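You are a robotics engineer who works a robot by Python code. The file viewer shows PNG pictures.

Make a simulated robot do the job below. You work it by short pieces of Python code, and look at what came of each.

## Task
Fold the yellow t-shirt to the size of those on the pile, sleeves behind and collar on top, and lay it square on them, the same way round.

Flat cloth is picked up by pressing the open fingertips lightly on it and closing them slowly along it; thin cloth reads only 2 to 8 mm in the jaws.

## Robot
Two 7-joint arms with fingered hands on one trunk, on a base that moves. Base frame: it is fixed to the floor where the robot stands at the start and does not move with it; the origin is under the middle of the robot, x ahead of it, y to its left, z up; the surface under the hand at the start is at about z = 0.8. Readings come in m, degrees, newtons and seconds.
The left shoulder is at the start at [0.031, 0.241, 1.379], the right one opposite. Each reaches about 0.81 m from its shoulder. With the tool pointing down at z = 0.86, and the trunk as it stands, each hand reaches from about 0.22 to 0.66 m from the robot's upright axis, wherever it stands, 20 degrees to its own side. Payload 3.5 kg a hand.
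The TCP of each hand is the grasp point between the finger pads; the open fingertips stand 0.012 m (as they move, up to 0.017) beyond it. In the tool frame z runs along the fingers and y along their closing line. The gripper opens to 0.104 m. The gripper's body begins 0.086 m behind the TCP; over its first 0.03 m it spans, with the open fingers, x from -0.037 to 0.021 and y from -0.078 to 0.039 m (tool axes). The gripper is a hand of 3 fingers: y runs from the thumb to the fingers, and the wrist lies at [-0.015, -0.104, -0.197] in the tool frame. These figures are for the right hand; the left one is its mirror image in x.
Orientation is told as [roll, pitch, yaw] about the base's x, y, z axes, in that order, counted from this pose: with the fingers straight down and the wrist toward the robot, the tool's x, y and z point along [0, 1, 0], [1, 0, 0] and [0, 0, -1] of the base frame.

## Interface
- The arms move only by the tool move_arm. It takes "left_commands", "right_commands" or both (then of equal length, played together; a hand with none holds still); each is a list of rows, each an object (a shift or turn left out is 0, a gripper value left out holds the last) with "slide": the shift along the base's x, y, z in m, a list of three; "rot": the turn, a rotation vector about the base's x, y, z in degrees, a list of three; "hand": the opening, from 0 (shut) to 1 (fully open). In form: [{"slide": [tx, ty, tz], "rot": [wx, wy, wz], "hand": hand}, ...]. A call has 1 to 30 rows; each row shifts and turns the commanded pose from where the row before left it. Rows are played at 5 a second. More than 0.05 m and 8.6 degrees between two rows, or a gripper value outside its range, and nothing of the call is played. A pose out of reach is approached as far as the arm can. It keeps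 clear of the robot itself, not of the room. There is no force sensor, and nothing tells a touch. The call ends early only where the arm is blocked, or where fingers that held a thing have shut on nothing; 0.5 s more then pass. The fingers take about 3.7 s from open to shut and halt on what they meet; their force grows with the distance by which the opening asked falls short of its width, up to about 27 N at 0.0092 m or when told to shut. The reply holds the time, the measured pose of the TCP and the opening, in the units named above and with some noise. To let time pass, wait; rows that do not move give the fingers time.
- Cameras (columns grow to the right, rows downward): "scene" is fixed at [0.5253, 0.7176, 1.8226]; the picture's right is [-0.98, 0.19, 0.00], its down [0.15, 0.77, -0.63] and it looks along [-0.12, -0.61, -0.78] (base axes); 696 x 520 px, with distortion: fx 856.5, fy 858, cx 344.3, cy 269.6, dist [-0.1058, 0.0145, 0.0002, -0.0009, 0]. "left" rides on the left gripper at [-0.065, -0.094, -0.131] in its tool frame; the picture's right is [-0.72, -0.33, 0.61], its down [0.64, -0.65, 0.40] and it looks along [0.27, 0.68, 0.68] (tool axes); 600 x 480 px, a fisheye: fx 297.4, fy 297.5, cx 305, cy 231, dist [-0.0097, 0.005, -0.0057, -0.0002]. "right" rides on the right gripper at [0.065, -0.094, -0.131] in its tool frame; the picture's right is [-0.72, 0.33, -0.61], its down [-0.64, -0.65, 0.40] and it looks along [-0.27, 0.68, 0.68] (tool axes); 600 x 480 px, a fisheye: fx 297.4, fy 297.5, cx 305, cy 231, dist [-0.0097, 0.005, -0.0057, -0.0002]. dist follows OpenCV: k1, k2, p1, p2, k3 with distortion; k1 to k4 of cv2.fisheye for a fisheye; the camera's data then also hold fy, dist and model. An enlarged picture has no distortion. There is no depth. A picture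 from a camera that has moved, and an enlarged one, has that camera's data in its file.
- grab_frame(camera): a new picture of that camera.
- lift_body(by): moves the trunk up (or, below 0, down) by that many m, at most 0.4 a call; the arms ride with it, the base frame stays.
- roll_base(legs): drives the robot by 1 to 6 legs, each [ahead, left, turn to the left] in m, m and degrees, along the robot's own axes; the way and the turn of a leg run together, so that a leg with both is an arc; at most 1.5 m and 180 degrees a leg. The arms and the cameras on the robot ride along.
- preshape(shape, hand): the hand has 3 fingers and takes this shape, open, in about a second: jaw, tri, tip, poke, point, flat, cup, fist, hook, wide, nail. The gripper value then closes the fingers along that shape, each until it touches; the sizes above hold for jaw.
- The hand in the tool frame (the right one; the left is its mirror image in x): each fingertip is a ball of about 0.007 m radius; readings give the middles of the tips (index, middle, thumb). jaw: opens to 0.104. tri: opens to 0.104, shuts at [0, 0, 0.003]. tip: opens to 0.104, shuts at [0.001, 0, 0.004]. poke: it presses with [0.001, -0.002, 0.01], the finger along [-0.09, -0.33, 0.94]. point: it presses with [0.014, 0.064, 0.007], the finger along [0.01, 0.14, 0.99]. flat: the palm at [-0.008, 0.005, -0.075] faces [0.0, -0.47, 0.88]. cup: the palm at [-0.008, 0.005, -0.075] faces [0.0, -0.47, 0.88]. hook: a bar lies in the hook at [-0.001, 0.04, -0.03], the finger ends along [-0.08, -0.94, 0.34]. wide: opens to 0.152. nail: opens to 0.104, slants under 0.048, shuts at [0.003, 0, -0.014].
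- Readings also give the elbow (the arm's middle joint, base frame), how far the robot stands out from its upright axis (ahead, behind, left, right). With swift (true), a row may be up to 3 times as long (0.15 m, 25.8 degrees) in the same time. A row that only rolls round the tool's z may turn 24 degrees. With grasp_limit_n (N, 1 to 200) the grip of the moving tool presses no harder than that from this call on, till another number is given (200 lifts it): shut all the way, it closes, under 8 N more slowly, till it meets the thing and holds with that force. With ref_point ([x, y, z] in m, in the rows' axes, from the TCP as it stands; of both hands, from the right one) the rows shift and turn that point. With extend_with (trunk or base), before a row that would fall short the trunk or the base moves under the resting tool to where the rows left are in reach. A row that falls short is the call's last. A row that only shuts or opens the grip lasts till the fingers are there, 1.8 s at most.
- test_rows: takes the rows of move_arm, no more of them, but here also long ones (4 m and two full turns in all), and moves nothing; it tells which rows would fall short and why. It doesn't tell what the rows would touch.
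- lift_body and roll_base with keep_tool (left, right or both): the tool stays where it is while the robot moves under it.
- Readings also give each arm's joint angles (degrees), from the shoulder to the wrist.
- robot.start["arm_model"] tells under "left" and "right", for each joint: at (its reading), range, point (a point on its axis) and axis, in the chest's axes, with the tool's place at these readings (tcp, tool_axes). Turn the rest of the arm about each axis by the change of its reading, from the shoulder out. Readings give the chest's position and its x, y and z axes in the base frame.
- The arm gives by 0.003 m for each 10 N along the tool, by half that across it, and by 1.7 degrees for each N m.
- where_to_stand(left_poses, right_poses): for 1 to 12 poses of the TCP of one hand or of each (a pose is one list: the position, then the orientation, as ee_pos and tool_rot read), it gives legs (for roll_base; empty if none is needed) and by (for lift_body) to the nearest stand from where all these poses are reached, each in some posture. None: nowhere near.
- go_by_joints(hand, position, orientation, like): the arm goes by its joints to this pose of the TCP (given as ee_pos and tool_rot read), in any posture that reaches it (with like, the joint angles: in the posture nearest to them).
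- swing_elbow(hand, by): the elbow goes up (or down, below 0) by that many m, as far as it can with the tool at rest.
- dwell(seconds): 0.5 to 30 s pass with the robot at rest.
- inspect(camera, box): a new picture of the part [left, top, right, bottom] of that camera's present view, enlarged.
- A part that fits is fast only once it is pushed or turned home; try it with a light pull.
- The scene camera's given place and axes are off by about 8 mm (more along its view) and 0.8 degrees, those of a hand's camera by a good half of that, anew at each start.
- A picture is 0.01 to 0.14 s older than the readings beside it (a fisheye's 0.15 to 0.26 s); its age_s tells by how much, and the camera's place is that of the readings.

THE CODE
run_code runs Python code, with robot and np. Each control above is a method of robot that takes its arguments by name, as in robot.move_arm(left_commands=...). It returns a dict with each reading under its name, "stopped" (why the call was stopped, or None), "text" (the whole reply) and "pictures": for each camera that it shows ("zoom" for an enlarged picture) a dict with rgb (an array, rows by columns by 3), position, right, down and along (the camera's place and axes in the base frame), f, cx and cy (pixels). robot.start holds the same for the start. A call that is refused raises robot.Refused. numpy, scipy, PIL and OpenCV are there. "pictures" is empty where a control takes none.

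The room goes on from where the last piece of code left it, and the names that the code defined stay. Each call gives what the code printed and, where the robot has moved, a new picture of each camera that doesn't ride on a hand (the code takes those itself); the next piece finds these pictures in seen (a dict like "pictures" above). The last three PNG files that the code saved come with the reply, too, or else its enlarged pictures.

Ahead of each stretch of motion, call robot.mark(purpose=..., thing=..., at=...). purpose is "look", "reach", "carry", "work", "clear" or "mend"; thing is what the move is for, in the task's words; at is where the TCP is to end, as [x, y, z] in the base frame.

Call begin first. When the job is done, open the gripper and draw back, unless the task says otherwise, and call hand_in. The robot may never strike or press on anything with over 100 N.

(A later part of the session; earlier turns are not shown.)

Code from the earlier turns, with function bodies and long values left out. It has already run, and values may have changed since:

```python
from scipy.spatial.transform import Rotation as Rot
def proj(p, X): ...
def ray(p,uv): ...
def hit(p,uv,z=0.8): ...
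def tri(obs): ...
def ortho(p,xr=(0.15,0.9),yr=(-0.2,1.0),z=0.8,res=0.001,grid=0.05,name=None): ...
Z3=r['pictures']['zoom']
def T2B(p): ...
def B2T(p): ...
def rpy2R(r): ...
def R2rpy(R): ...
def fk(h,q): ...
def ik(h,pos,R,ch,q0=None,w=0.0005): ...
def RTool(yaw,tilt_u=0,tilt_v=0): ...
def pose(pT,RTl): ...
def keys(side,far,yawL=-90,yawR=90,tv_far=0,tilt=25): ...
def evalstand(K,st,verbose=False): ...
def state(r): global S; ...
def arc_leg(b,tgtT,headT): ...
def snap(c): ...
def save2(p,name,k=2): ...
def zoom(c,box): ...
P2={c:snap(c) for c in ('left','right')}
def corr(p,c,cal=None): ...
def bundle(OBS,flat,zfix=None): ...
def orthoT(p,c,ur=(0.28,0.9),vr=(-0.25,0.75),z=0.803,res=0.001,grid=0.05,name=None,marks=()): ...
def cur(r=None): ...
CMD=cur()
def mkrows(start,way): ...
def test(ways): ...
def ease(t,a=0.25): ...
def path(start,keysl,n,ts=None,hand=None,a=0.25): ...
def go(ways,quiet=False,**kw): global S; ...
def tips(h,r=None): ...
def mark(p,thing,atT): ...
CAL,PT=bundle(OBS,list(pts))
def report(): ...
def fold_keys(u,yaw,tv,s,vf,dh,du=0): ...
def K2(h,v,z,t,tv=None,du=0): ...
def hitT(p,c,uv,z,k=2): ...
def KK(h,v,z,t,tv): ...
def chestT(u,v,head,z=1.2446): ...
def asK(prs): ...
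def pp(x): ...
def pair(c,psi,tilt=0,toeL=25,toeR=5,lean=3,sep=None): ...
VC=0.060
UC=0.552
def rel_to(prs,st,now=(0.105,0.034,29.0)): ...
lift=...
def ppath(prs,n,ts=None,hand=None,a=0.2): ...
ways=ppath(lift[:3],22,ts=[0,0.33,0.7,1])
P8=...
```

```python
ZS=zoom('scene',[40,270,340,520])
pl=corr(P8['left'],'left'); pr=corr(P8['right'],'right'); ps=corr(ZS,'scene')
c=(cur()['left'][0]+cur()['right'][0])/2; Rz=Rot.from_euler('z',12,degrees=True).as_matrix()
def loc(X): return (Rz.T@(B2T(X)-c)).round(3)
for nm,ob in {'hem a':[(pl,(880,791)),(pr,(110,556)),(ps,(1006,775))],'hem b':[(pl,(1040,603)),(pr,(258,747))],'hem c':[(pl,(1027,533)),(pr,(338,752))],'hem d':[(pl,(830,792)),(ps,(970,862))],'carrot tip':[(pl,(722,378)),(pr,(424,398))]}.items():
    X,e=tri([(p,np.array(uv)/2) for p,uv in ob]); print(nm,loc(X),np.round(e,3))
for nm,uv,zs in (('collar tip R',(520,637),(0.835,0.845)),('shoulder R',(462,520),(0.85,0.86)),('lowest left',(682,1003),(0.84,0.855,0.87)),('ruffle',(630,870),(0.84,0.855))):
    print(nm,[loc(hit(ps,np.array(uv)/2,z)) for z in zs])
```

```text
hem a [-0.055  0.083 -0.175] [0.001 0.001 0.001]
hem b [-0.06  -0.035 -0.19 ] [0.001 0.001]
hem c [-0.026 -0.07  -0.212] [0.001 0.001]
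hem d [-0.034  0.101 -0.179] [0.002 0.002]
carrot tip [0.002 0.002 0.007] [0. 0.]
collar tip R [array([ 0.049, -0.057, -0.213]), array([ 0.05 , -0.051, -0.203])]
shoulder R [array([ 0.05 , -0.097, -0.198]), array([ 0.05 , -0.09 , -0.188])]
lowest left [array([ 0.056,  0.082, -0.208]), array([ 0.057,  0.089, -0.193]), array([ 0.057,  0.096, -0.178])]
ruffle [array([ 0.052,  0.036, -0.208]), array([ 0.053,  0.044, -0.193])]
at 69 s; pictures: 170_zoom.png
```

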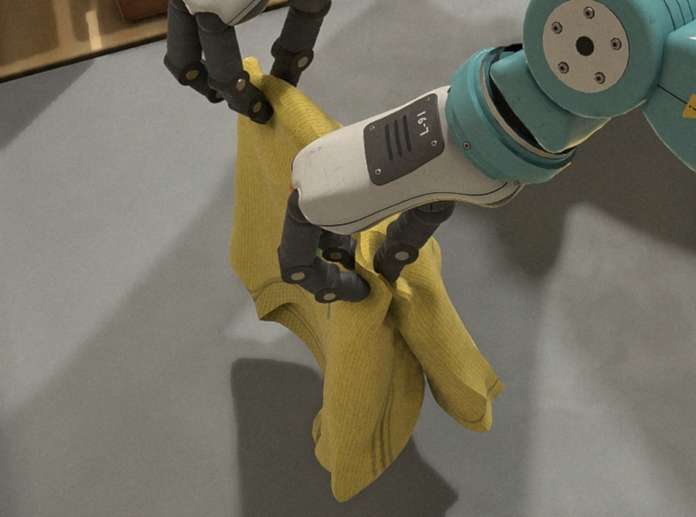

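```python
PO=np.array([0.580,0.419]); PSI=95.4
def pp_(s,z,tilt,toeL=25,toeR=2,lat=0,lean=3,sep=None):
    a=np.array([np.cos(np.radians(PSI)),np.sin(np.radians(PSI))]); l=np.array([-a[1],a[0]])
    return pair(np.r_[PO+s*a+lat*l,z],PSI,tilt,toeL,toeR,lean,sep)
for st in [(0.115,0.175,46),(0.115,0.175,49)]:
  for toeL,toeR,tl,s0 in ((22,0,35,0.28),(22,0,45,0.28),(32,0,45,0.28),(25,-5,45,0.30)):
    fin=[pp_(s0,1.09,tl,toeL,toeR),pp_(s0,1.035,tl,toeL,toeR),pp_(0.2,1.0,tl-10,toeL,toeR),pp_(0.11,0.95,22,toeL+3,toeR),pp_(0.015,0.88,15,toeL+6,toeR),pp_(-0.02,0.90,5,toeL+6,toeR)]
    prs=lift[3:]+rel_to(fin,st)
    r=robot.test_rows(**{h+'_commands':mkrows(CMD[h],[p[h] for p in prs]) for h in ('left','right')})
    print(st,toeL,tl,s0,[l[:130] for l in r['text'].split('\n') if 'fingertips' not in l])
```

```text
(0.115, 0.175, 46) 22 35 0.28 ['right hand would fall short: row 3 (row 3: the arm is stretched; short by 0.018 m and 0.0 degrees; another posture of the arm reac']
(0.115, 0.175, 46) 22 45 0.28 ['every row is in reach']
(0.115, 0.175, 46) 32 45 0.28 ['every row is in reach']
(0.115, 0.175, 46) 25 45 0.3 ['right hand would fall short: row 3 (row 3: the arm is stretched; short by 0.04 m and 0.0 degrees; another posture of the arm reach']
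(0.115, 0.175, 49) 22 35 0.28 ['every row is in reach']
(0.115, 0.175, 49) 22 45 0.28 ['every row is in reach']
(0.115, 0.175, 49) 32 45 0.28 ['every row is in reach']
(0.115, 0.175, 49) 25 45 0.3 ['every row is in reach']
at 69 s; pictures: scene
```

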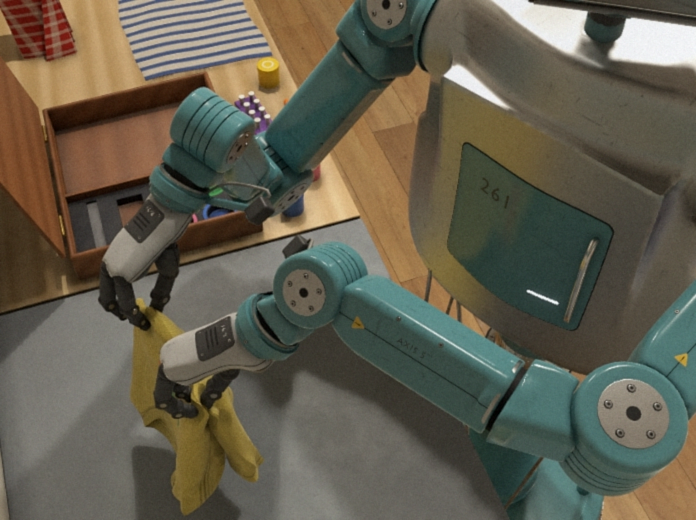

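```python
print(hitT(Z3,'left',(277,312),0.0,k=1).round(3),hitT(P2['left'],'left',(977,902),0.0).round(3),hitT(P2['left'],'left',(977,902),0.05).round(3))
X,e=tri([(corr(Z3,'left'),(277,312)),(corr(P2['left'],'left'),(488.5,451))]); print(B2T(X).round(3),e)
mid=pair([0.63,0.17,1.092],52,18,21,5,3)
ways=ppath([mid],12)
if 'every row is in reach' in test(ways)['text']:
    mark('carry','yellow t-shirt',pp_(0.01,0.88,15)['right'][0])
    go(ways)
    P9={c:snap(c) for c in ('left','right')}; save2(P9['left'],'l.png'); save2(P9['right'],'r.png')
```

```text
[0.071 0.433 0.   ] [0.07  0.431 0.   ] [0.079 0.421 0.05 ]
[ 0.069  0.433 -0.004] [0.0014546879748735262, 0.0014546879748736736]
every row is in reach
left fingertips at the last pose, as now bent (base frame): [[0.551, 0.292, 1.089], [0.54, 0.306, 1.09], [0.535, 0.29, 1.086]]
right fingertips at the last pose, as now bent (base frame): [[0.65, 0.241, 1.089], [0.672, 0.232, 1.089], [0.651, 0.222, 1.086]]
left T [0.5773 0.2116 1.0898] rot [4.1, -17.8, 38.5] w 0.0032 q [91.5, -1.6, -85.3, 97.3, 31.4, -104.5, 88.9] elbowT [0.32 0.38 1.22]
right T [0.6832 0.128  1.0897] rot [1.3, -17.9, 65.6] w 0.0045 q [42.8, 20.4, -5.9, 112.1, 41.6, -89.5, -2.9] elbowT [ 0.49 -0.15  1.03]
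base T [0.105 0.034] 29.0 chest [0.1244, 0.069, 1.2436] t 72.2 stopped None
at 73 s; pictures: scene, l.png, r.png
```

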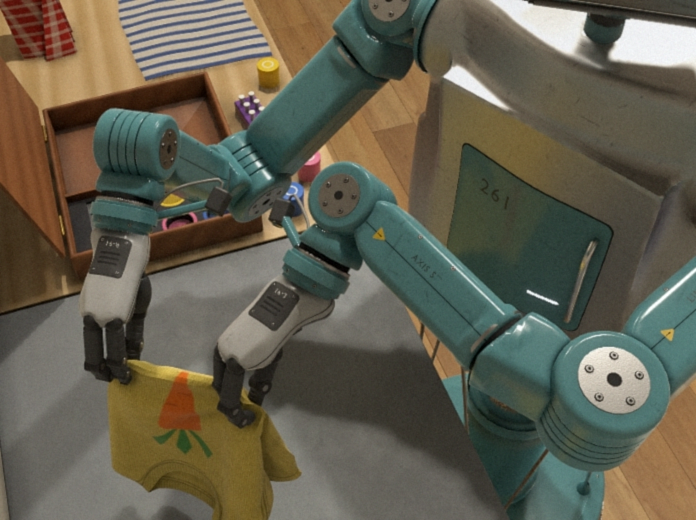

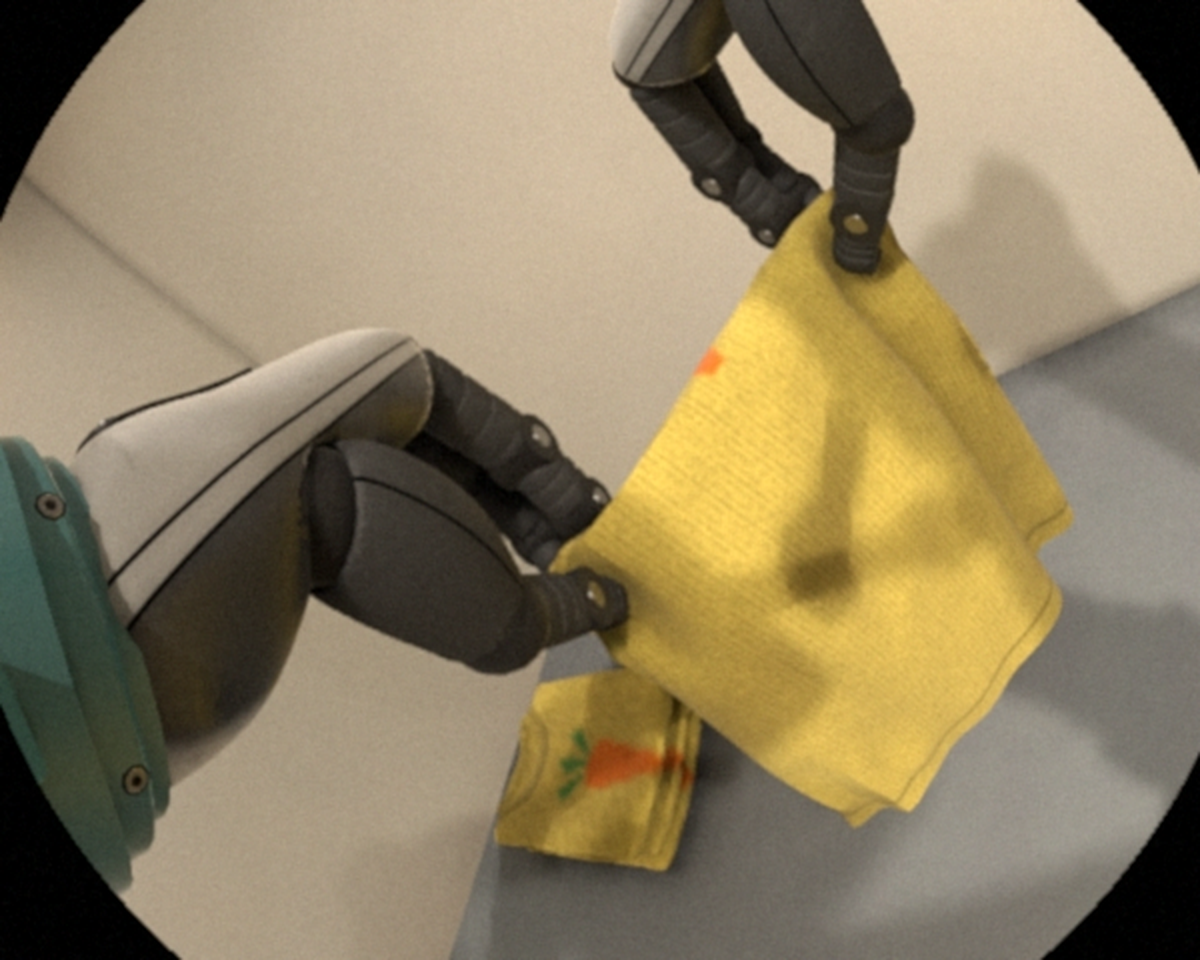

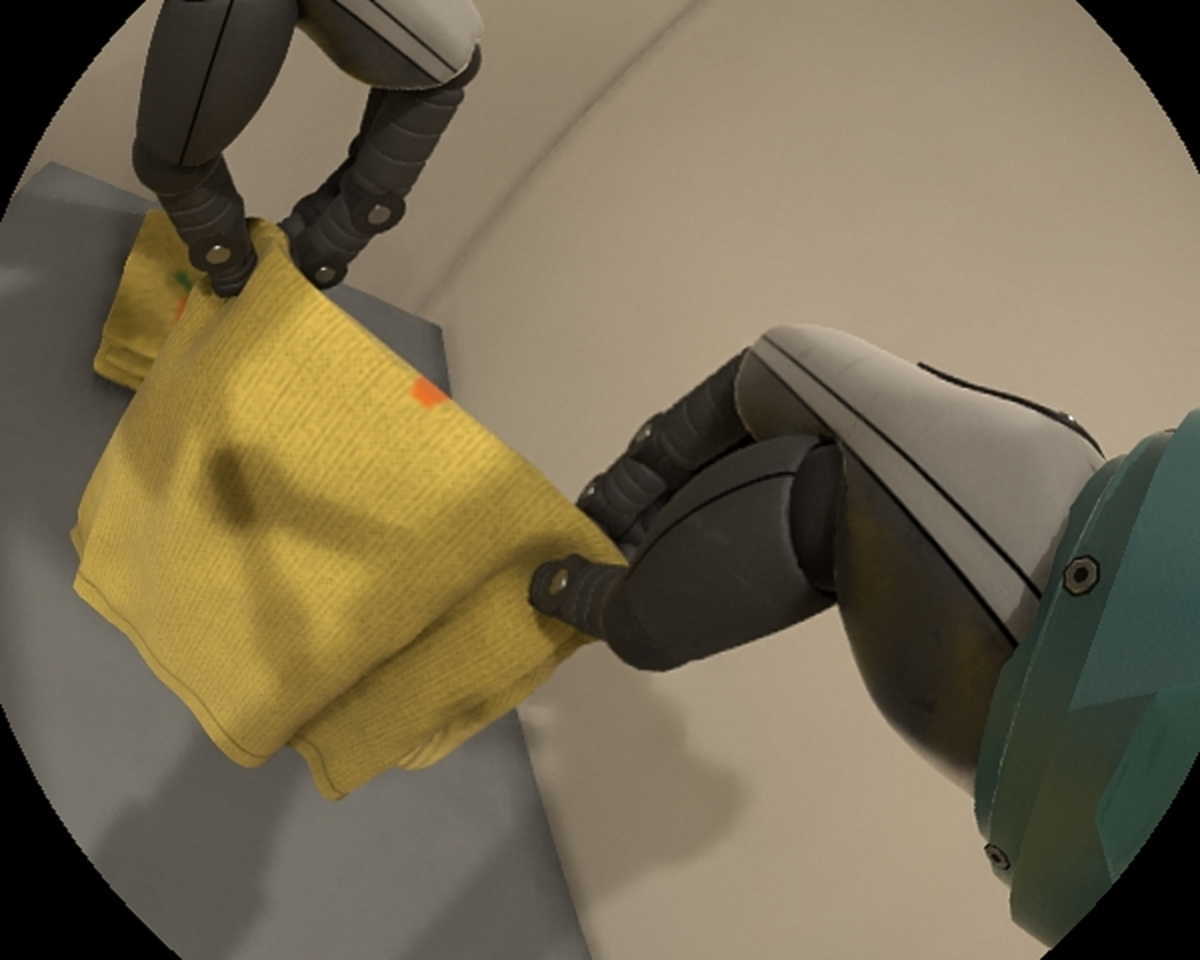

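```python
st=(0.117,0.166,49.0)
fin=[pp_(0.28,1.09,42,24,0),pp_(0.28,1.035,42,24,0),pp_(0.2,1.0,32,24,0),pp_(0.11,0.95,22,26,0),pp_(0.015,0.88,15,30,0),pp_(-0.02,0.90,5,30,0)]
prs=rel_to(fin,st)
t=test({h:[p[h] for p in prs] for h in ('left','right')})
if 'every row is in reach' in t['text']:
    b0=S['robot x, y, heading']
    leg=arc_leg(b0,st[:2],st[2]); print(leg)
    before=cur()
    r=robot.roll_base(legs=[leg]); state(r); print(r['stands out'])
    CMD=cur()
    for h in CMD: CMD[h][0][2]=1.092
    P10={c:snap(c) for c in ('left','right')}; save2(P10['left'],'l.png'); save2(P10['right'],'r.png')
```

```text
every row is in reach
left fingertips at the last pose, as now bent (base frame): [[0.544, 0.191, 0.895], [0.532, 0.204, 0.896], [0.529, 0.187, 0.896]]
right fingertips at the last pose, as now bent (base frame): [[0.665, 0.187, 0.895], [0.68, 0.181, 0.895], [0.663, 0.17, 0.895]]
[0.09322028421412419, 0.09557907416705104, 20.0]
left T [0.4991 0.499  1.0893] rot [4.1, -17.7, 58.6] w 0.0032 q [91.5, -1.6, -85.3, 97.3, 31.4, -104.4, 88.9] elbowT [0.2  0.57 1.22]
right T [0.6274 0.4578 1.0891] rot [1.2, -17.9, 85.8] w 0.0045 q [42.8, 20.4, -6.0, 112.1, 41.5, -89.4, -2.9] elbowT [0.54 0.13 1.03]
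base T [0.114 0.166] 49.0 chest [0.1085, 0.2121, 1.2435] t 74.9 stopped None
[0.6, 0.24, 0.3, 0.41]
at 75 s; pictures: scene, l.png, r.png
```

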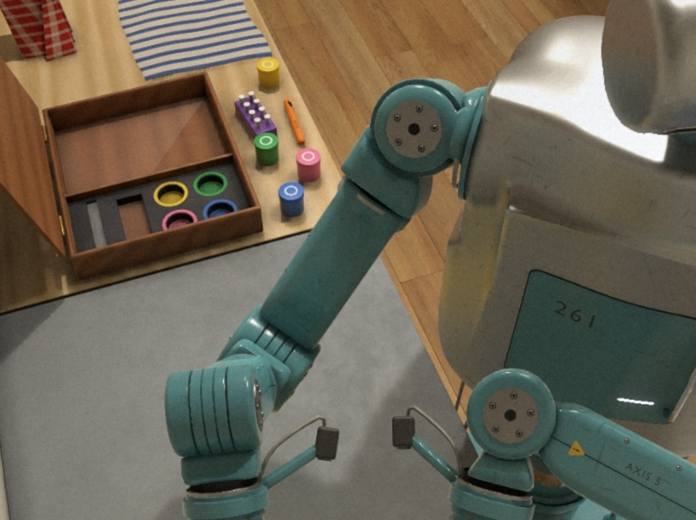

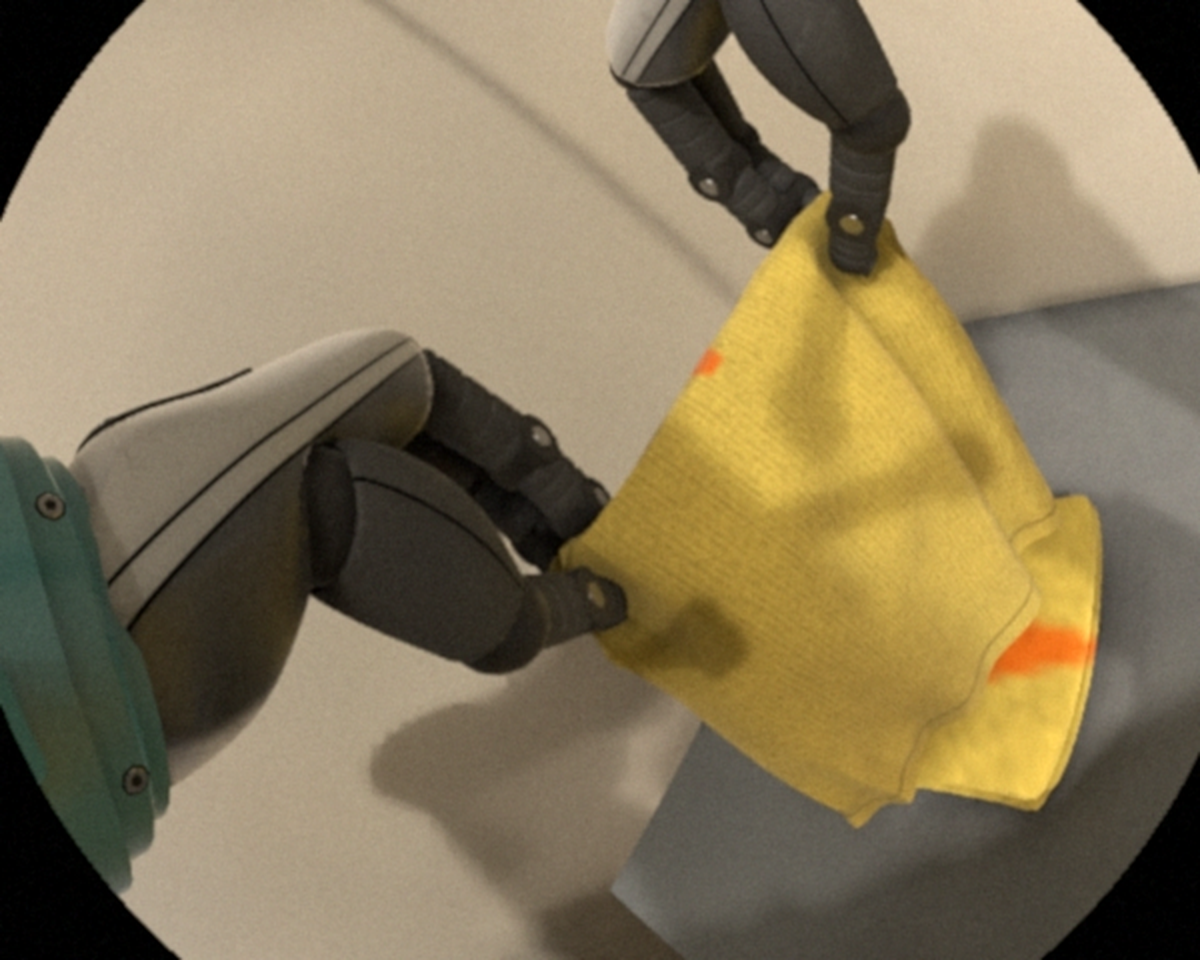

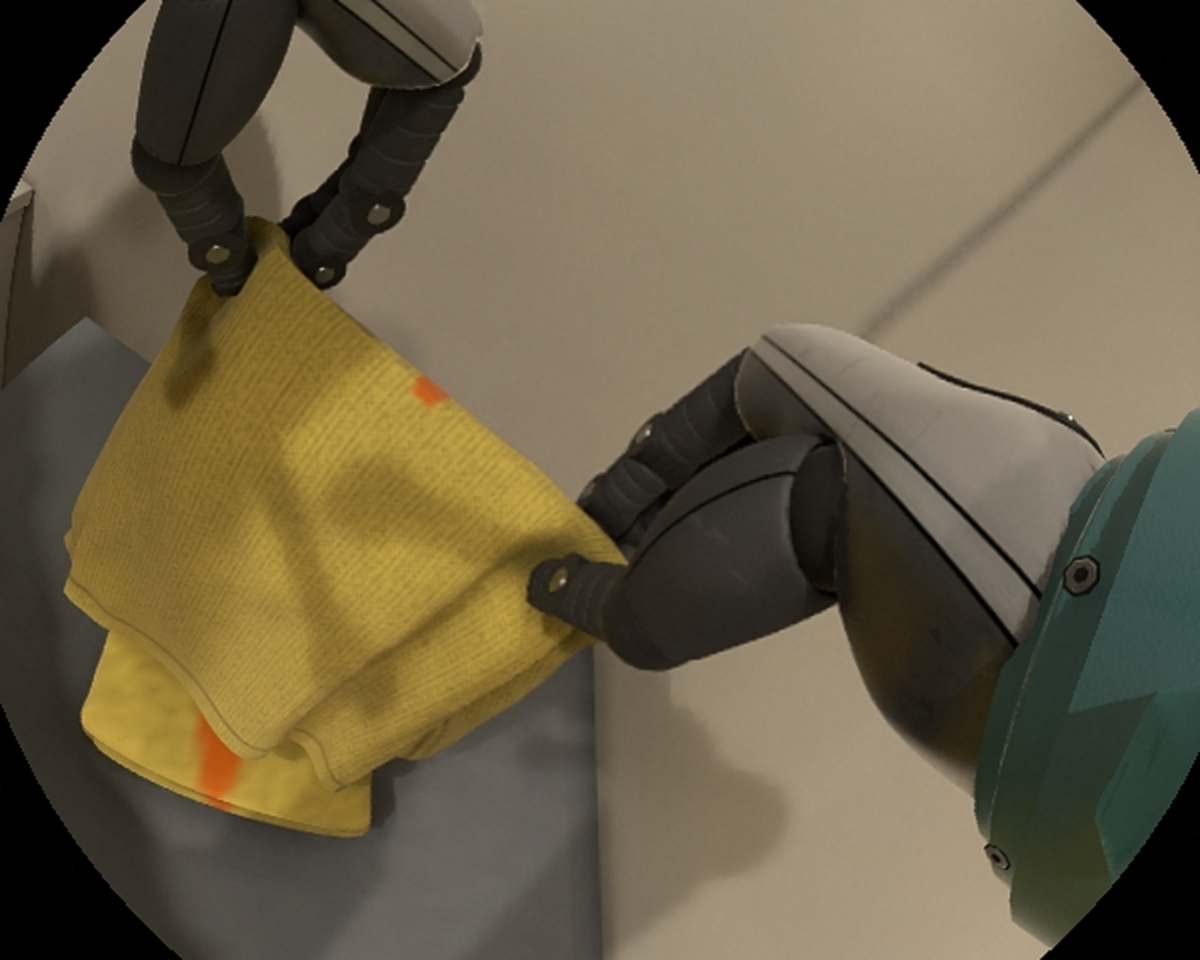

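```python
for nm,uvl,uvr in (('pA',(1038,805),(83,722)),('pB',(1092,500),(367,832))):
    X,e=tri([(corr(P10['left'],'left'),np.array(uvl)/2),(corr(P10['right'],'right'),np.array(uvr)/2)]); print(nm,B2T(X).round(3),np.round(e,3),hitT(P10['left'],'left',uvl,0.852).round(3),hitT(P10['right'],'right',uvr,0.852).round(3))
ways=ppath([pp_(0.19,1.094,30,23,2),pp_(0.275,1.085,42,24,0)],14,ts=[0,0.55,1],a=0.3)
if 'every row is in reach' in test(ways)['text']:
    go(ways)
    P11={c:snap(c) for c in ('left','right')}; save2(P11['left'],'l.png'); save2(P11['right'],'r.png')
```

```text
pA [0.491 0.424 0.829] [0.001 0.001] [0.49  0.418 0.852] [0.494 0.42  0.852]
pB [0.669 0.435 0.84 ] [0. 0.] [0.663 0.433 0.852] [0.665 0.432 0.852]
every row is in reach
left fingertips at the last pose, as now bent (base frame): [[0.391, 0.755, 1.082], [0.375, 0.759, 1.088], [0.379, 0.746, 1.079]]
right fingertips at the last pose, as now bent (base frame): [[0.506, 0.79, 1.087], [0.522, 0.79, 1.084], [0.509, 0.776, 1.077]]
left T [0.4874 0.6867 1.0823] rot [17.8, -38.8, 72.4] w 0.0013 q [93.9, 1.3, -102.3, 76.6, 16.8, -101.5, 91.5] elbowT [0.18 0.58 1.23]
right T [0.6208 0.6985 1.0821] rot [2.9, -42.0, 103.8] w 0.0048 q [66.8, 1.6, -15.6, 43.7, 74.5, -45.8, -56.6] elbowT [0.52 0.26 1.12]
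base T [0.114 0.166] 49.0 chest [0.1087, 0.2117, 1.2438] t 81.0 stopped None
at 81 s; pictures: scene, l.png, r.png
```

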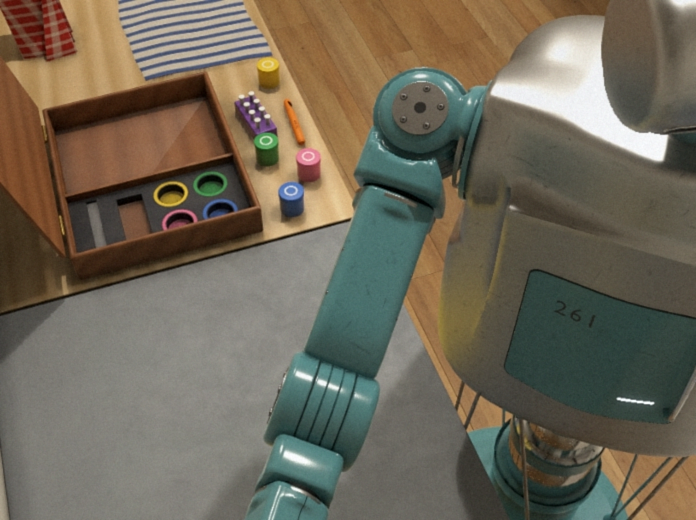

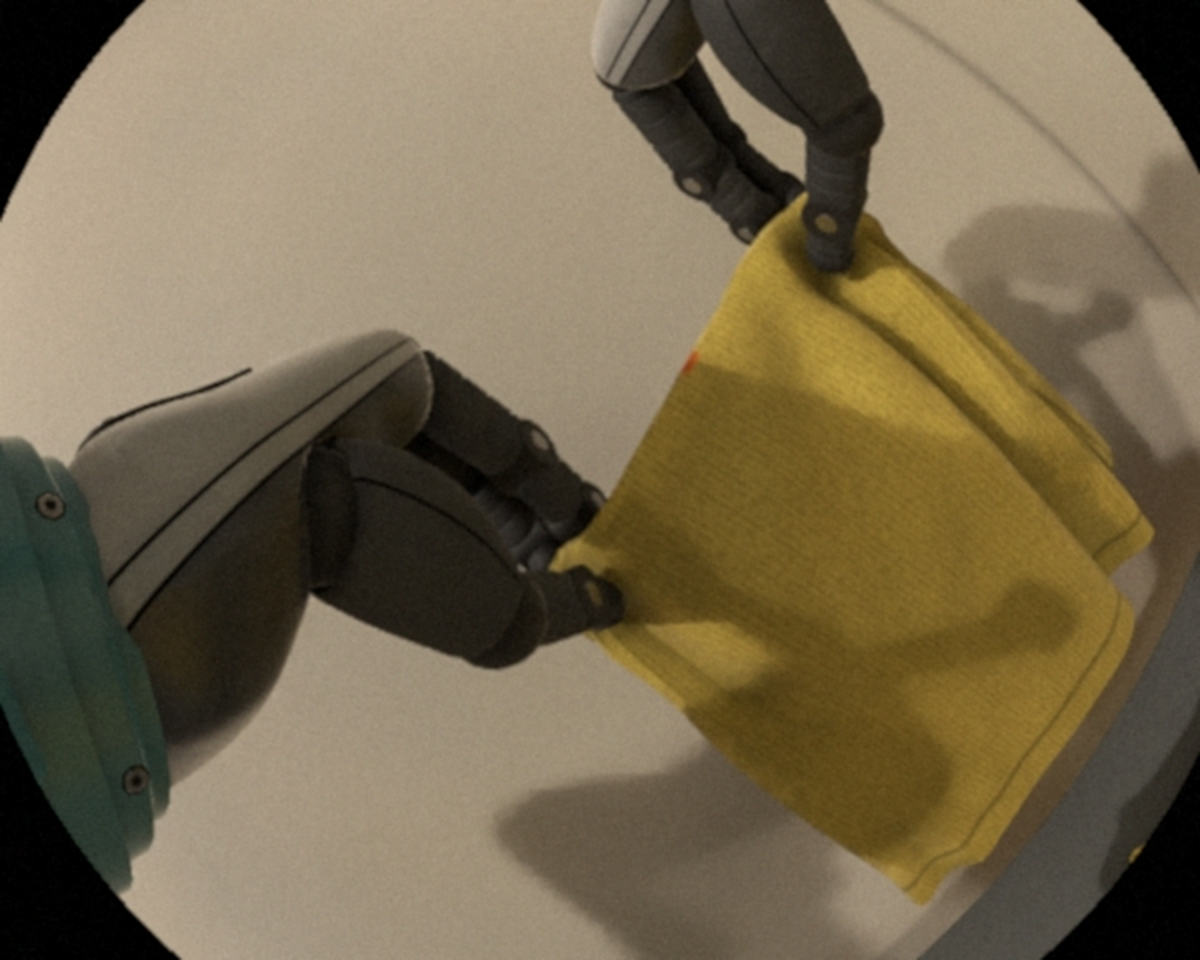

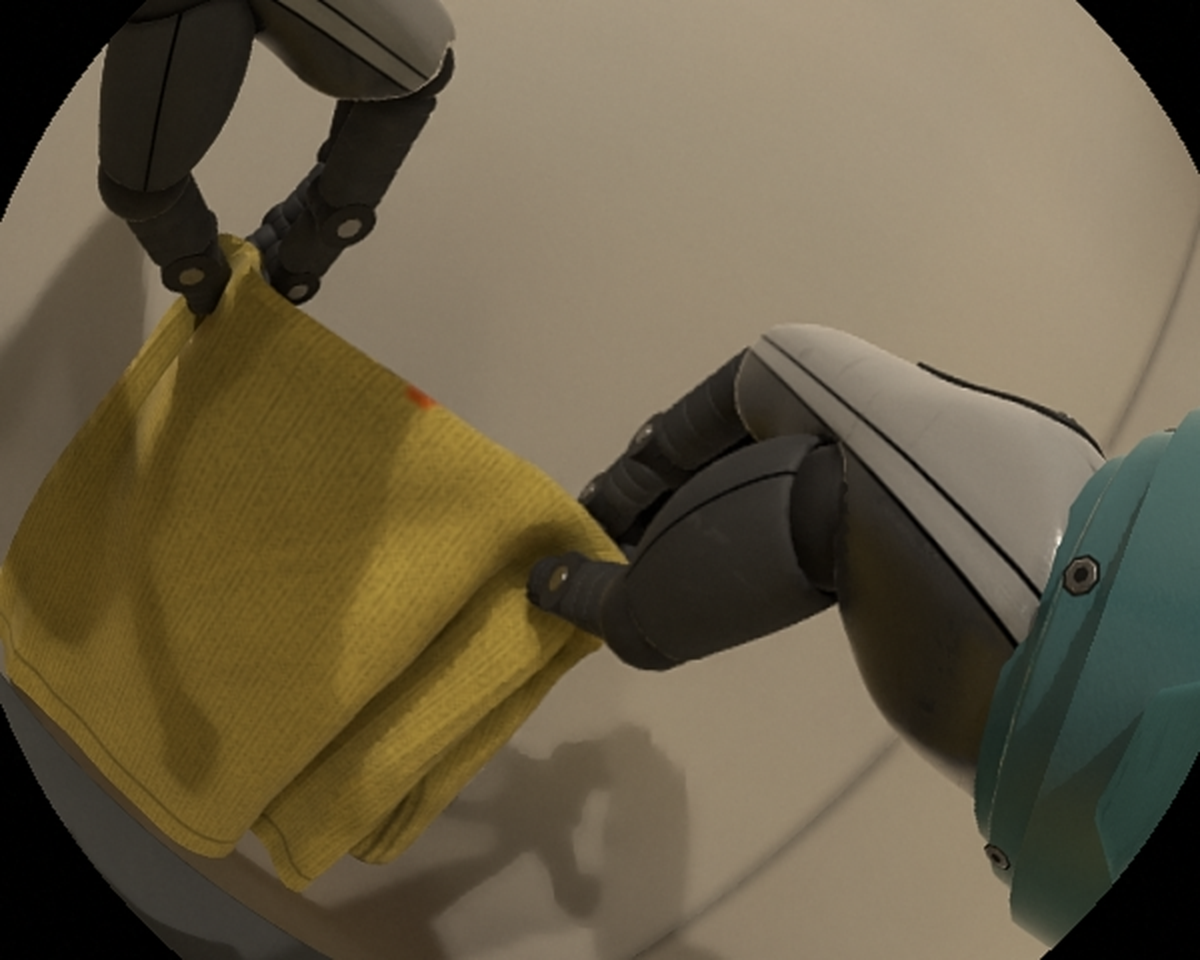

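```python
PO=np.array([0.579,0.419])
def toP(XT):
    a=np.array([np.cos(np.radians(PSI)),np.sin(np.radians(PSI))]); l=np.array([-a[1],a[0]]); d=XT[:2]-PO
    return np.array([d@a,d@l,XT[2]]).round(3)
pl=corr(P11['left'],'left'); pr=corr(P11['right'],'right')
for nm,a,b in (('hem a',(982,860),(12,680)),('hem b',(1132,615),(225,855)),('hem c',(1153,535),(301,891)),('shoulder R',(1112,455),(375,862)),('valley',(1108,577),(252,828))):
    X,e=tri([(pl,np.array(a)/2),(pr,np.array(b)/2)]); print(nm,toP(B2T(X)),np.round(e,3))
print([toP(cur()[h][0]) for h in ('left','right')])
for n in ('pA','pB','pC','pD','pE','pF'): print(n,toP(PT[n]))
```

```text
hem a [0.271 0.087 0.88 ] [0.002 0.002]
hem b [ 0.281 -0.037  0.866] [0. 0.]
hem c [ 0.282 -0.075  0.872] [0. 0.]
shoulder R [ 0.292 -0.093  0.912] [0. 0.]
valley [ 0.281 -0.04   0.897] [0.001 0.001]
[array([0.275, 0.066, 1.082]), array([ 0.274, -0.068,  1.082])]
pA [0.009 0.085 0.854]
pB [ 0.007 -0.083  0.857]
pC [ 0.197 -0.089  0.85 ]
pD [0.2   0.089 0.852]
pE [ 0.222 -0.047  0.847]
pF [0.226 0.051 0.846]
at 81 s; pictures: none, as the robot has not moved
```

```python
for tl,toe in ((30,28),(25,28),(25,34),(20,30)):
    prs=[pp_(0.245,1.06,42,24,0),pp_(0.15,0.99,36,25,0),pp_(0.045,0.903,tl+3,toe,0),pp_(0.018,0.883,tl,toe,0),pp_(-0.015,0.90,tl-15,toe,0)]
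    r=robot.test_rows(**{h+'_commands':mkrows(CMD[h],[p[h] for p in prs]) for h in ('left','right')})
    print(tl,toe,[l[:130] for l in r['text'].split('\n') if 'fingertips' not in l])
```

```text
30 28 ['left hand would fall short: row 3, 4, 5 (row 3: joint 2 at its end (1 is at the shoulder); short by 0.018 m and 1.0 degrees; no cl']
25 28 ['left hand would fall short: row 4, 5 (row 4: joint 2 at its end (1 is at the shoulder); short by 0.031 m and 3.0 degrees; no clear']
25 34 ["left hand would fall short: row 4 (row 4: the arm would meet the robot's body; short by 0.01 m and 1.0 degrees; the last pose is i"]
20 30 ['every row is in reach']
at 82 s; pictures: scene
```

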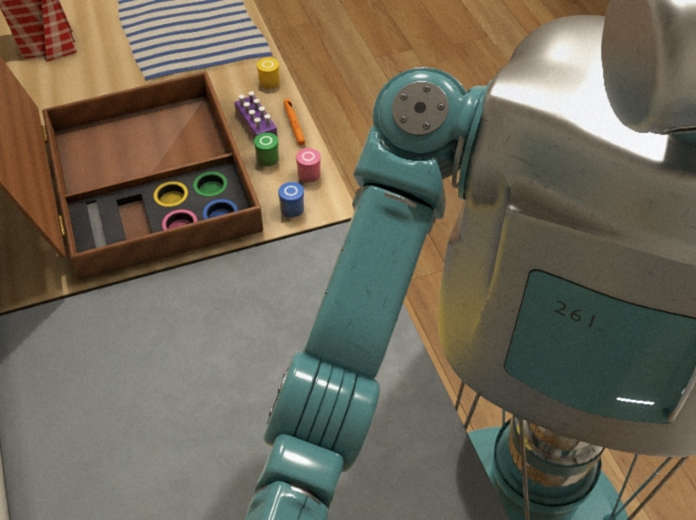

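```python
prs=[pp_(0.245,1.06,42,24,0),pp_(0.205,1.033,40,24,0),pp_(0.15,0.99,34,25,0),pp_(0.09,0.94,27,27,0),pp_(0.048,0.903,21,29,0)]
ways=ppath(prs,24,ts=[0,0.14,0.32,0.56,0.81,1],a=0.15)
if 'every row is in reach' in test(ways)['text']:
    mark('carry','yellow t-shirt',pp_(0.02,0.883,18,30,0)['right'][0])
    go(ways); print([toP(cur()[h][0]) for h in ('left','right')])
    P12={c:snap(c) for c in ('left','right')}; save2(P12['left'],'l.png'); save2(P12['right'],'r.png')
```

```text
every row is in reach
left fingertips at the last pose, as now bent (base frame): [[0.443, 0.533, 0.899], [0.426, 0.541, 0.902], [0.431, 0.525, 0.897]]
right fingertips at the last pose, as now bent (base frame): [[0.558, 0.57, 0.901], [0.575, 0.57, 0.899], [0.561, 0.553, 0.897]]
left T [0.5073 0.4601 0.9002] rot [7.9, -19.9, 72.7] w 0.0013 q [62.7, -19.0, -93.1, 66.2, 3.8, -104.2, 96.8] elbowT [0.22 0.46 1.09]
right T [0.6404 0.4726 0.9   ] rot [2.9, -21.2, 103.5] w 0.0045 q [33.2, 29.6, -19.5, 82.3, 73.1, -54.5, -42.0] elbowT [0.54 0.07 1.02]
base T [0.114 0.166] 49.0 chest [0.1088, 0.2117, 1.2434] t 87.2 stopped None
[array([0.048, 0.067, 0.9  ]), array([ 0.048, -0.066,  0.9  ])]
at 87 s; pictures: scene, l.png, r.png
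```

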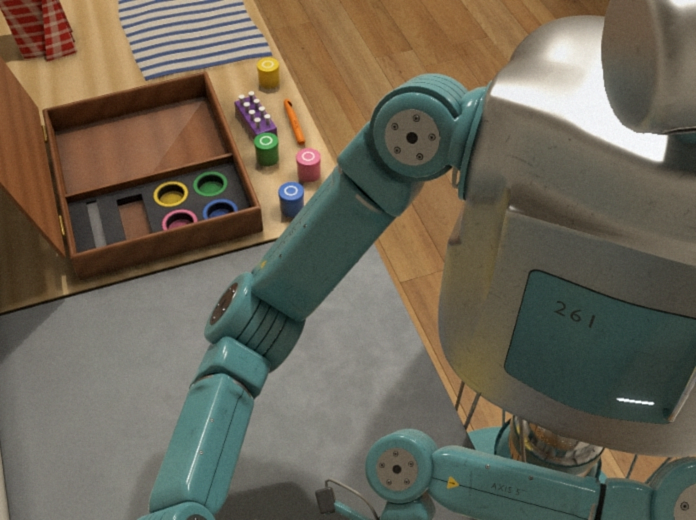

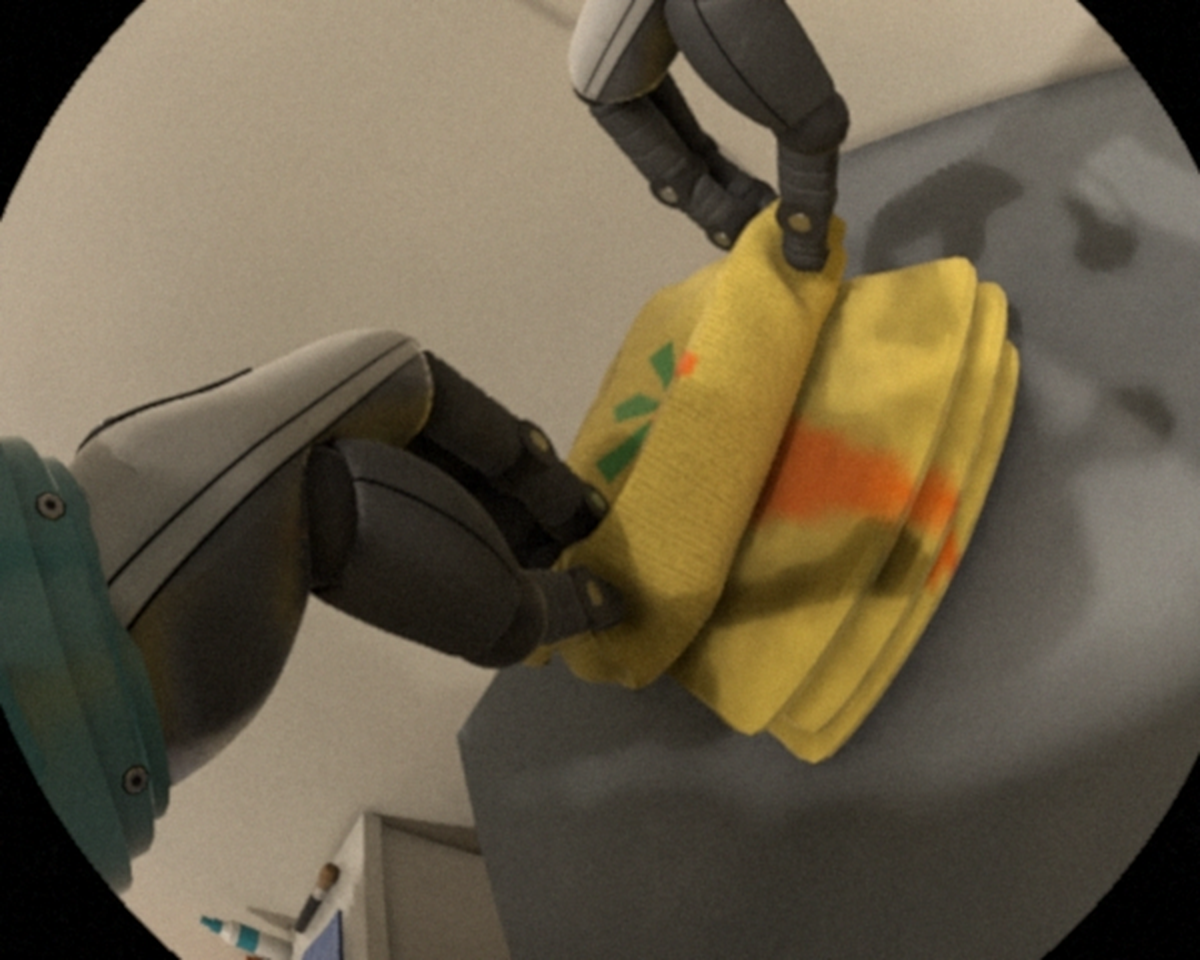

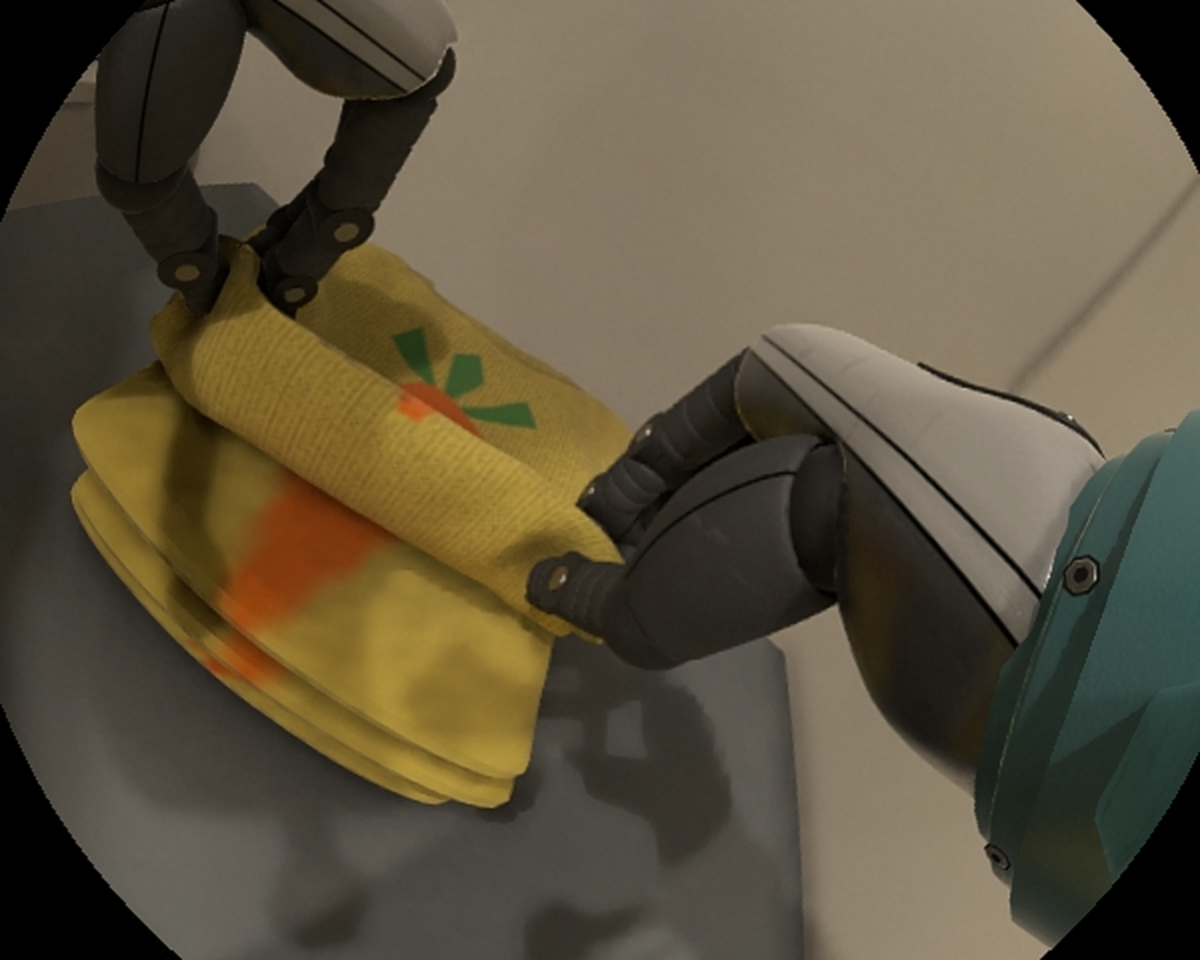

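```python
pl=corr(P12['left'],'left'); pr=corr(P12['right'],'right')
for nm,a,b in (('pA',(752,734),(75,417)),('pB',(968,260),(527,770)),('leaf mid',(614,411),(478,356)),('leaf near',(597,467),(421,329)),('leaf far',(671,342),(529,405)),('carrot tip',(688,372),(407,414)),('pile carrot edge',(908,497),(232,618))):
    X,e=tri([(pl,np.array(a)/2),(pr,np.array(b)/2)]); print(nm,toP(B2T(X)),np.round(e,3))
print('near edge',toP(hitT(P12['left'],'left',(636,688),0.865)),toP(hitT(P12['left'],'left',(672,672),0.856)),'far edge',toP(hitT(P12['right'],'right',(557,635),0.862)),toP(hitT(P12['right'],'right',(601,642),0.865)))
save2(zoom('left',[240,90,520,390]),'a.png'); save2(zoom('right',[30,100,340,410]),'b.png')
```

```text
pA [0.012 0.087 0.851] [0.001 0.001]
pB [ 0.016 -0.092  0.848] [0. 0.]
leaf mid [0.158 0.002 0.884] [0. 0.]
leaf near [0.153 0.03  0.878] [0. 0.]
leaf far [ 0.122 -0.028  0.894] [0.004 0.004]
carrot tip [0.051 0.002 0.907] [0.001 0.001]
pile carrot edge [-0.     0.008  0.852] [0. 0.]
near edge [0.053 0.096 0.865] [0.053 0.086 0.856] far edge [ 0.065 -0.083  0.862] [ 0.072 -0.1    0.865]
at 87 s; pictures: a.png, b.png
```

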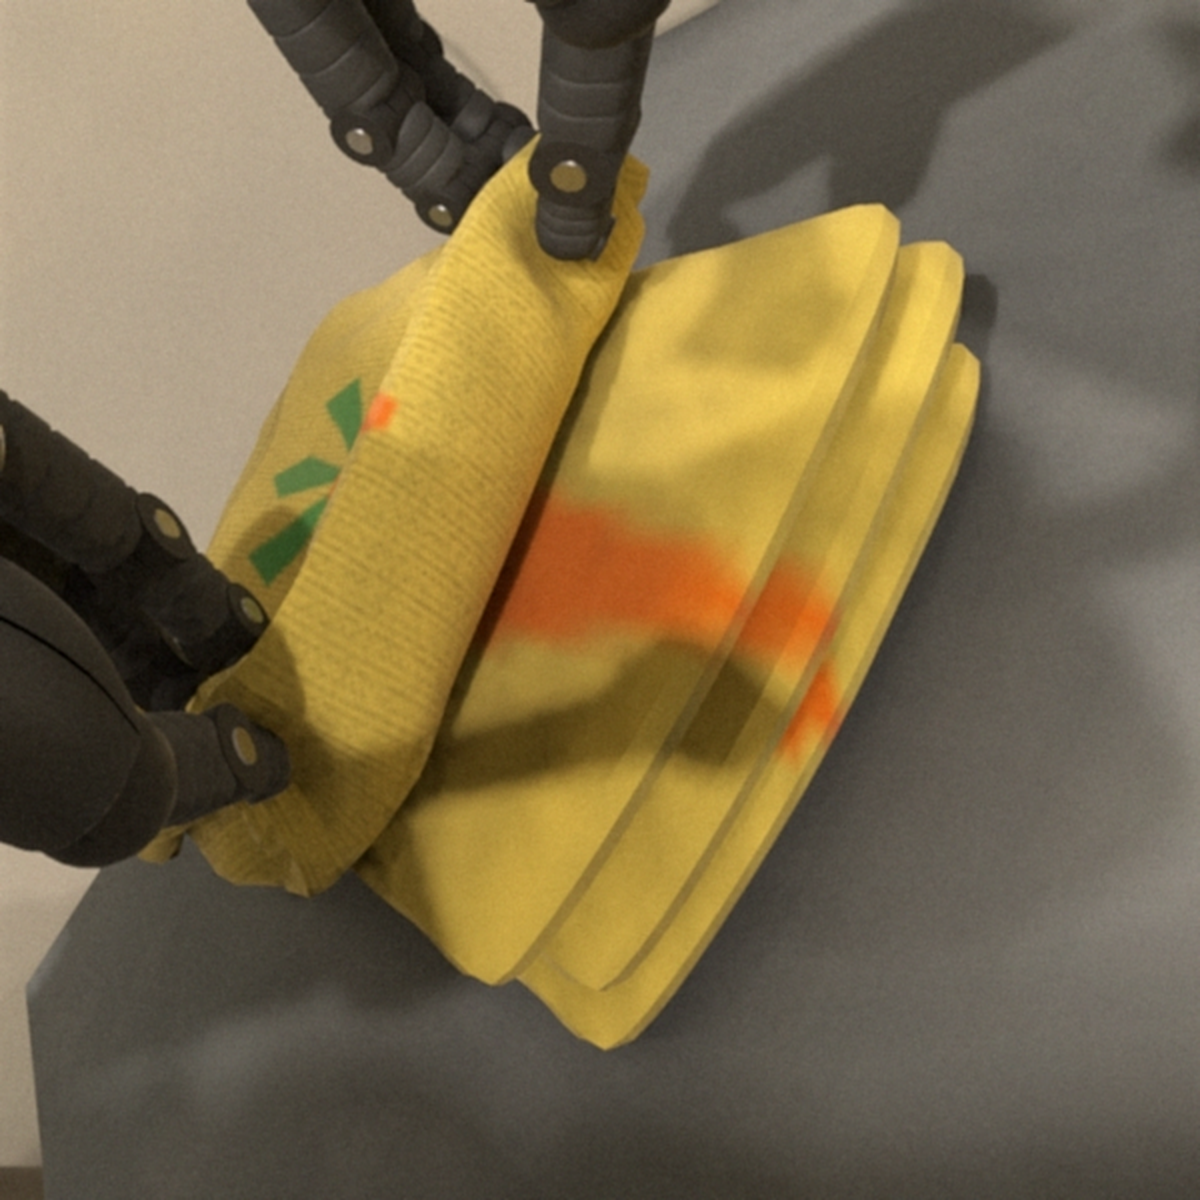

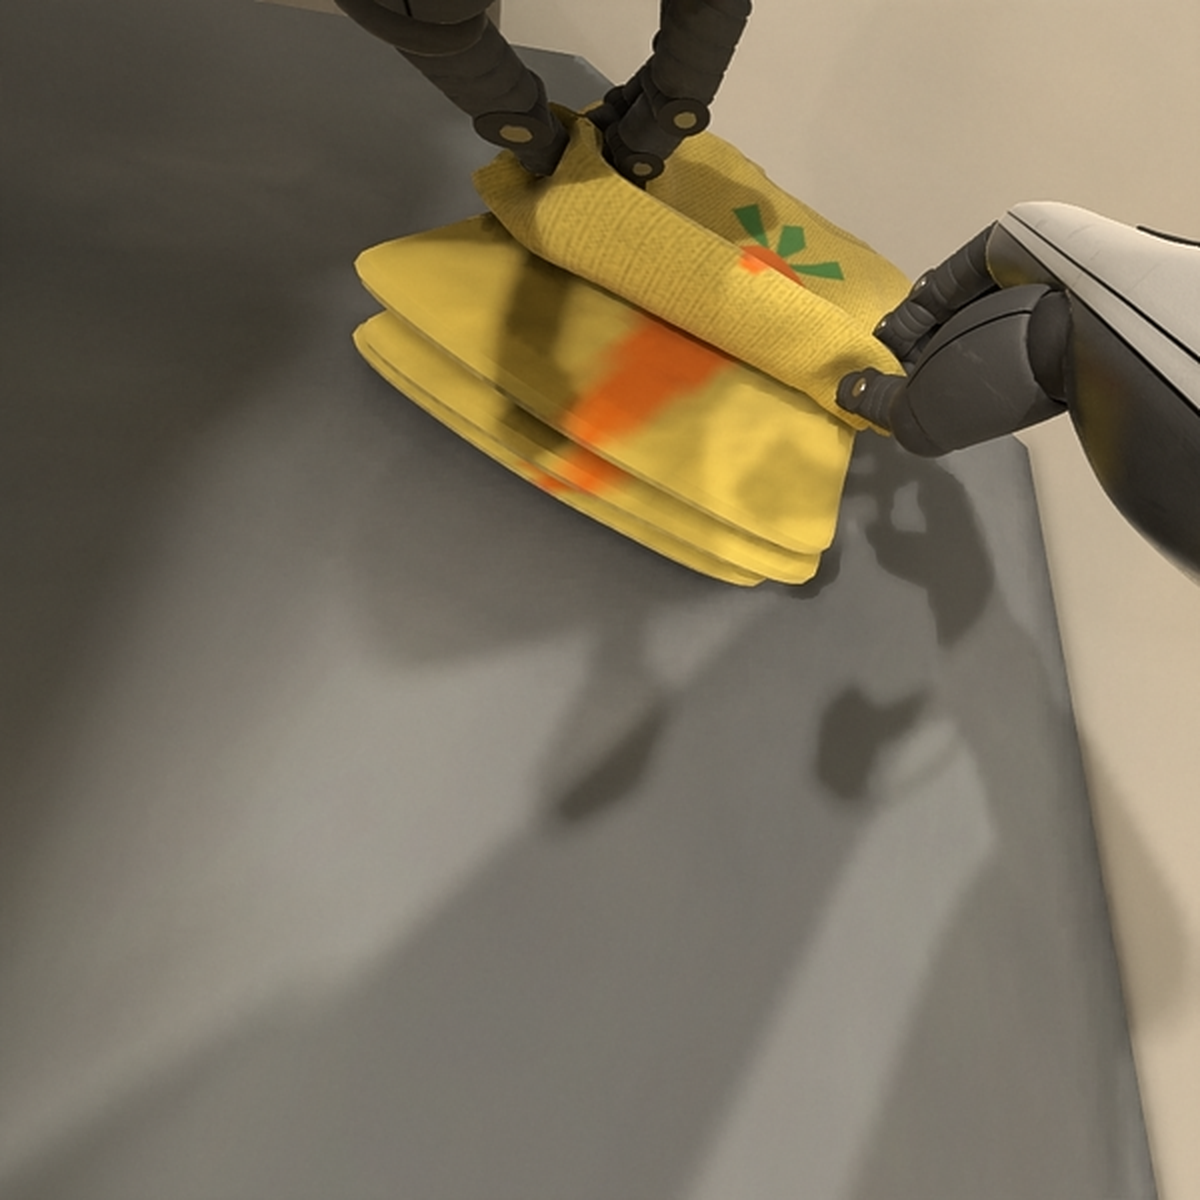

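```python
ways=ppath([pp_(0.014,0.881,17,30,0,lat=-0.001)],7)
if 'every row is in reach' in test(ways)['text']:
    go(ways); print([toP(cur()[h][0]) for h in ('left','right')]); report()
    P13={c:snap(c) for c in ('left','right')}; save2(P13['left'],'l.png'); save2(P13['right'],'r.png')
```

```text
every row is in reach
left fingertips at the last pose, as now bent (base frame): [[0.452, 0.5, 0.877], [0.435, 0.508, 0.879], [0.44, 0.492, 0.875]]
right fingertips at the last pose, as now bent (base frame): [[0.567, 0.537, 0.878], [0.584, 0.537, 0.877], [0.57, 0.52, 0.875]]
left T [0.5122 0.4278 0.8825] rot [5.9, -16.6, 72.4] w 0.0016 q [59.6, -22.4, -92.8, 62.5, 3.7, -101.6, 98.0] elbowT [0.22 0.44 1.08]
right T [0.6443 0.4399 0.8808] rot [3.1, -17.4, 103.5] w 0.0042 q [30.1, 32.9, -19.0, 84.0, 73.4, -56.0, -41.8] elbowT [0.54 0.05 1.02]
base T [0.114 0.166] 49.0 chest [0.1078, 0.2118, 1.2435] t 89.1 stopped None
[array([0.015, 0.066, 0.882]), array([ 0.015, -0.067,  0.881])]
left meas-cmd [0.3 1.1 1.5] rot err [ 0.3 -0.4 -0. ] w 0.0016 tips [[-0.0055, 0.0071, 0.0041], [0.013, 0.0088, 0.003], [0.0044, -0.005, 0.0028]] tip z [0.8801 0.8834 0.8788]
right meas-cmd [-1.1  0.6 -0.2] rot err [ 0.4  0.1 -0.2] w 0.0042 tips [[0.005, 0.0107, 0.0037], [-0.0112, 0.0072, 0.0039], [0.0056, -0.0058, 0.0012]] tip z [0.8807 0.8787 0.8782]
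at 89 s; pictures: scene, l.png, r.png
```

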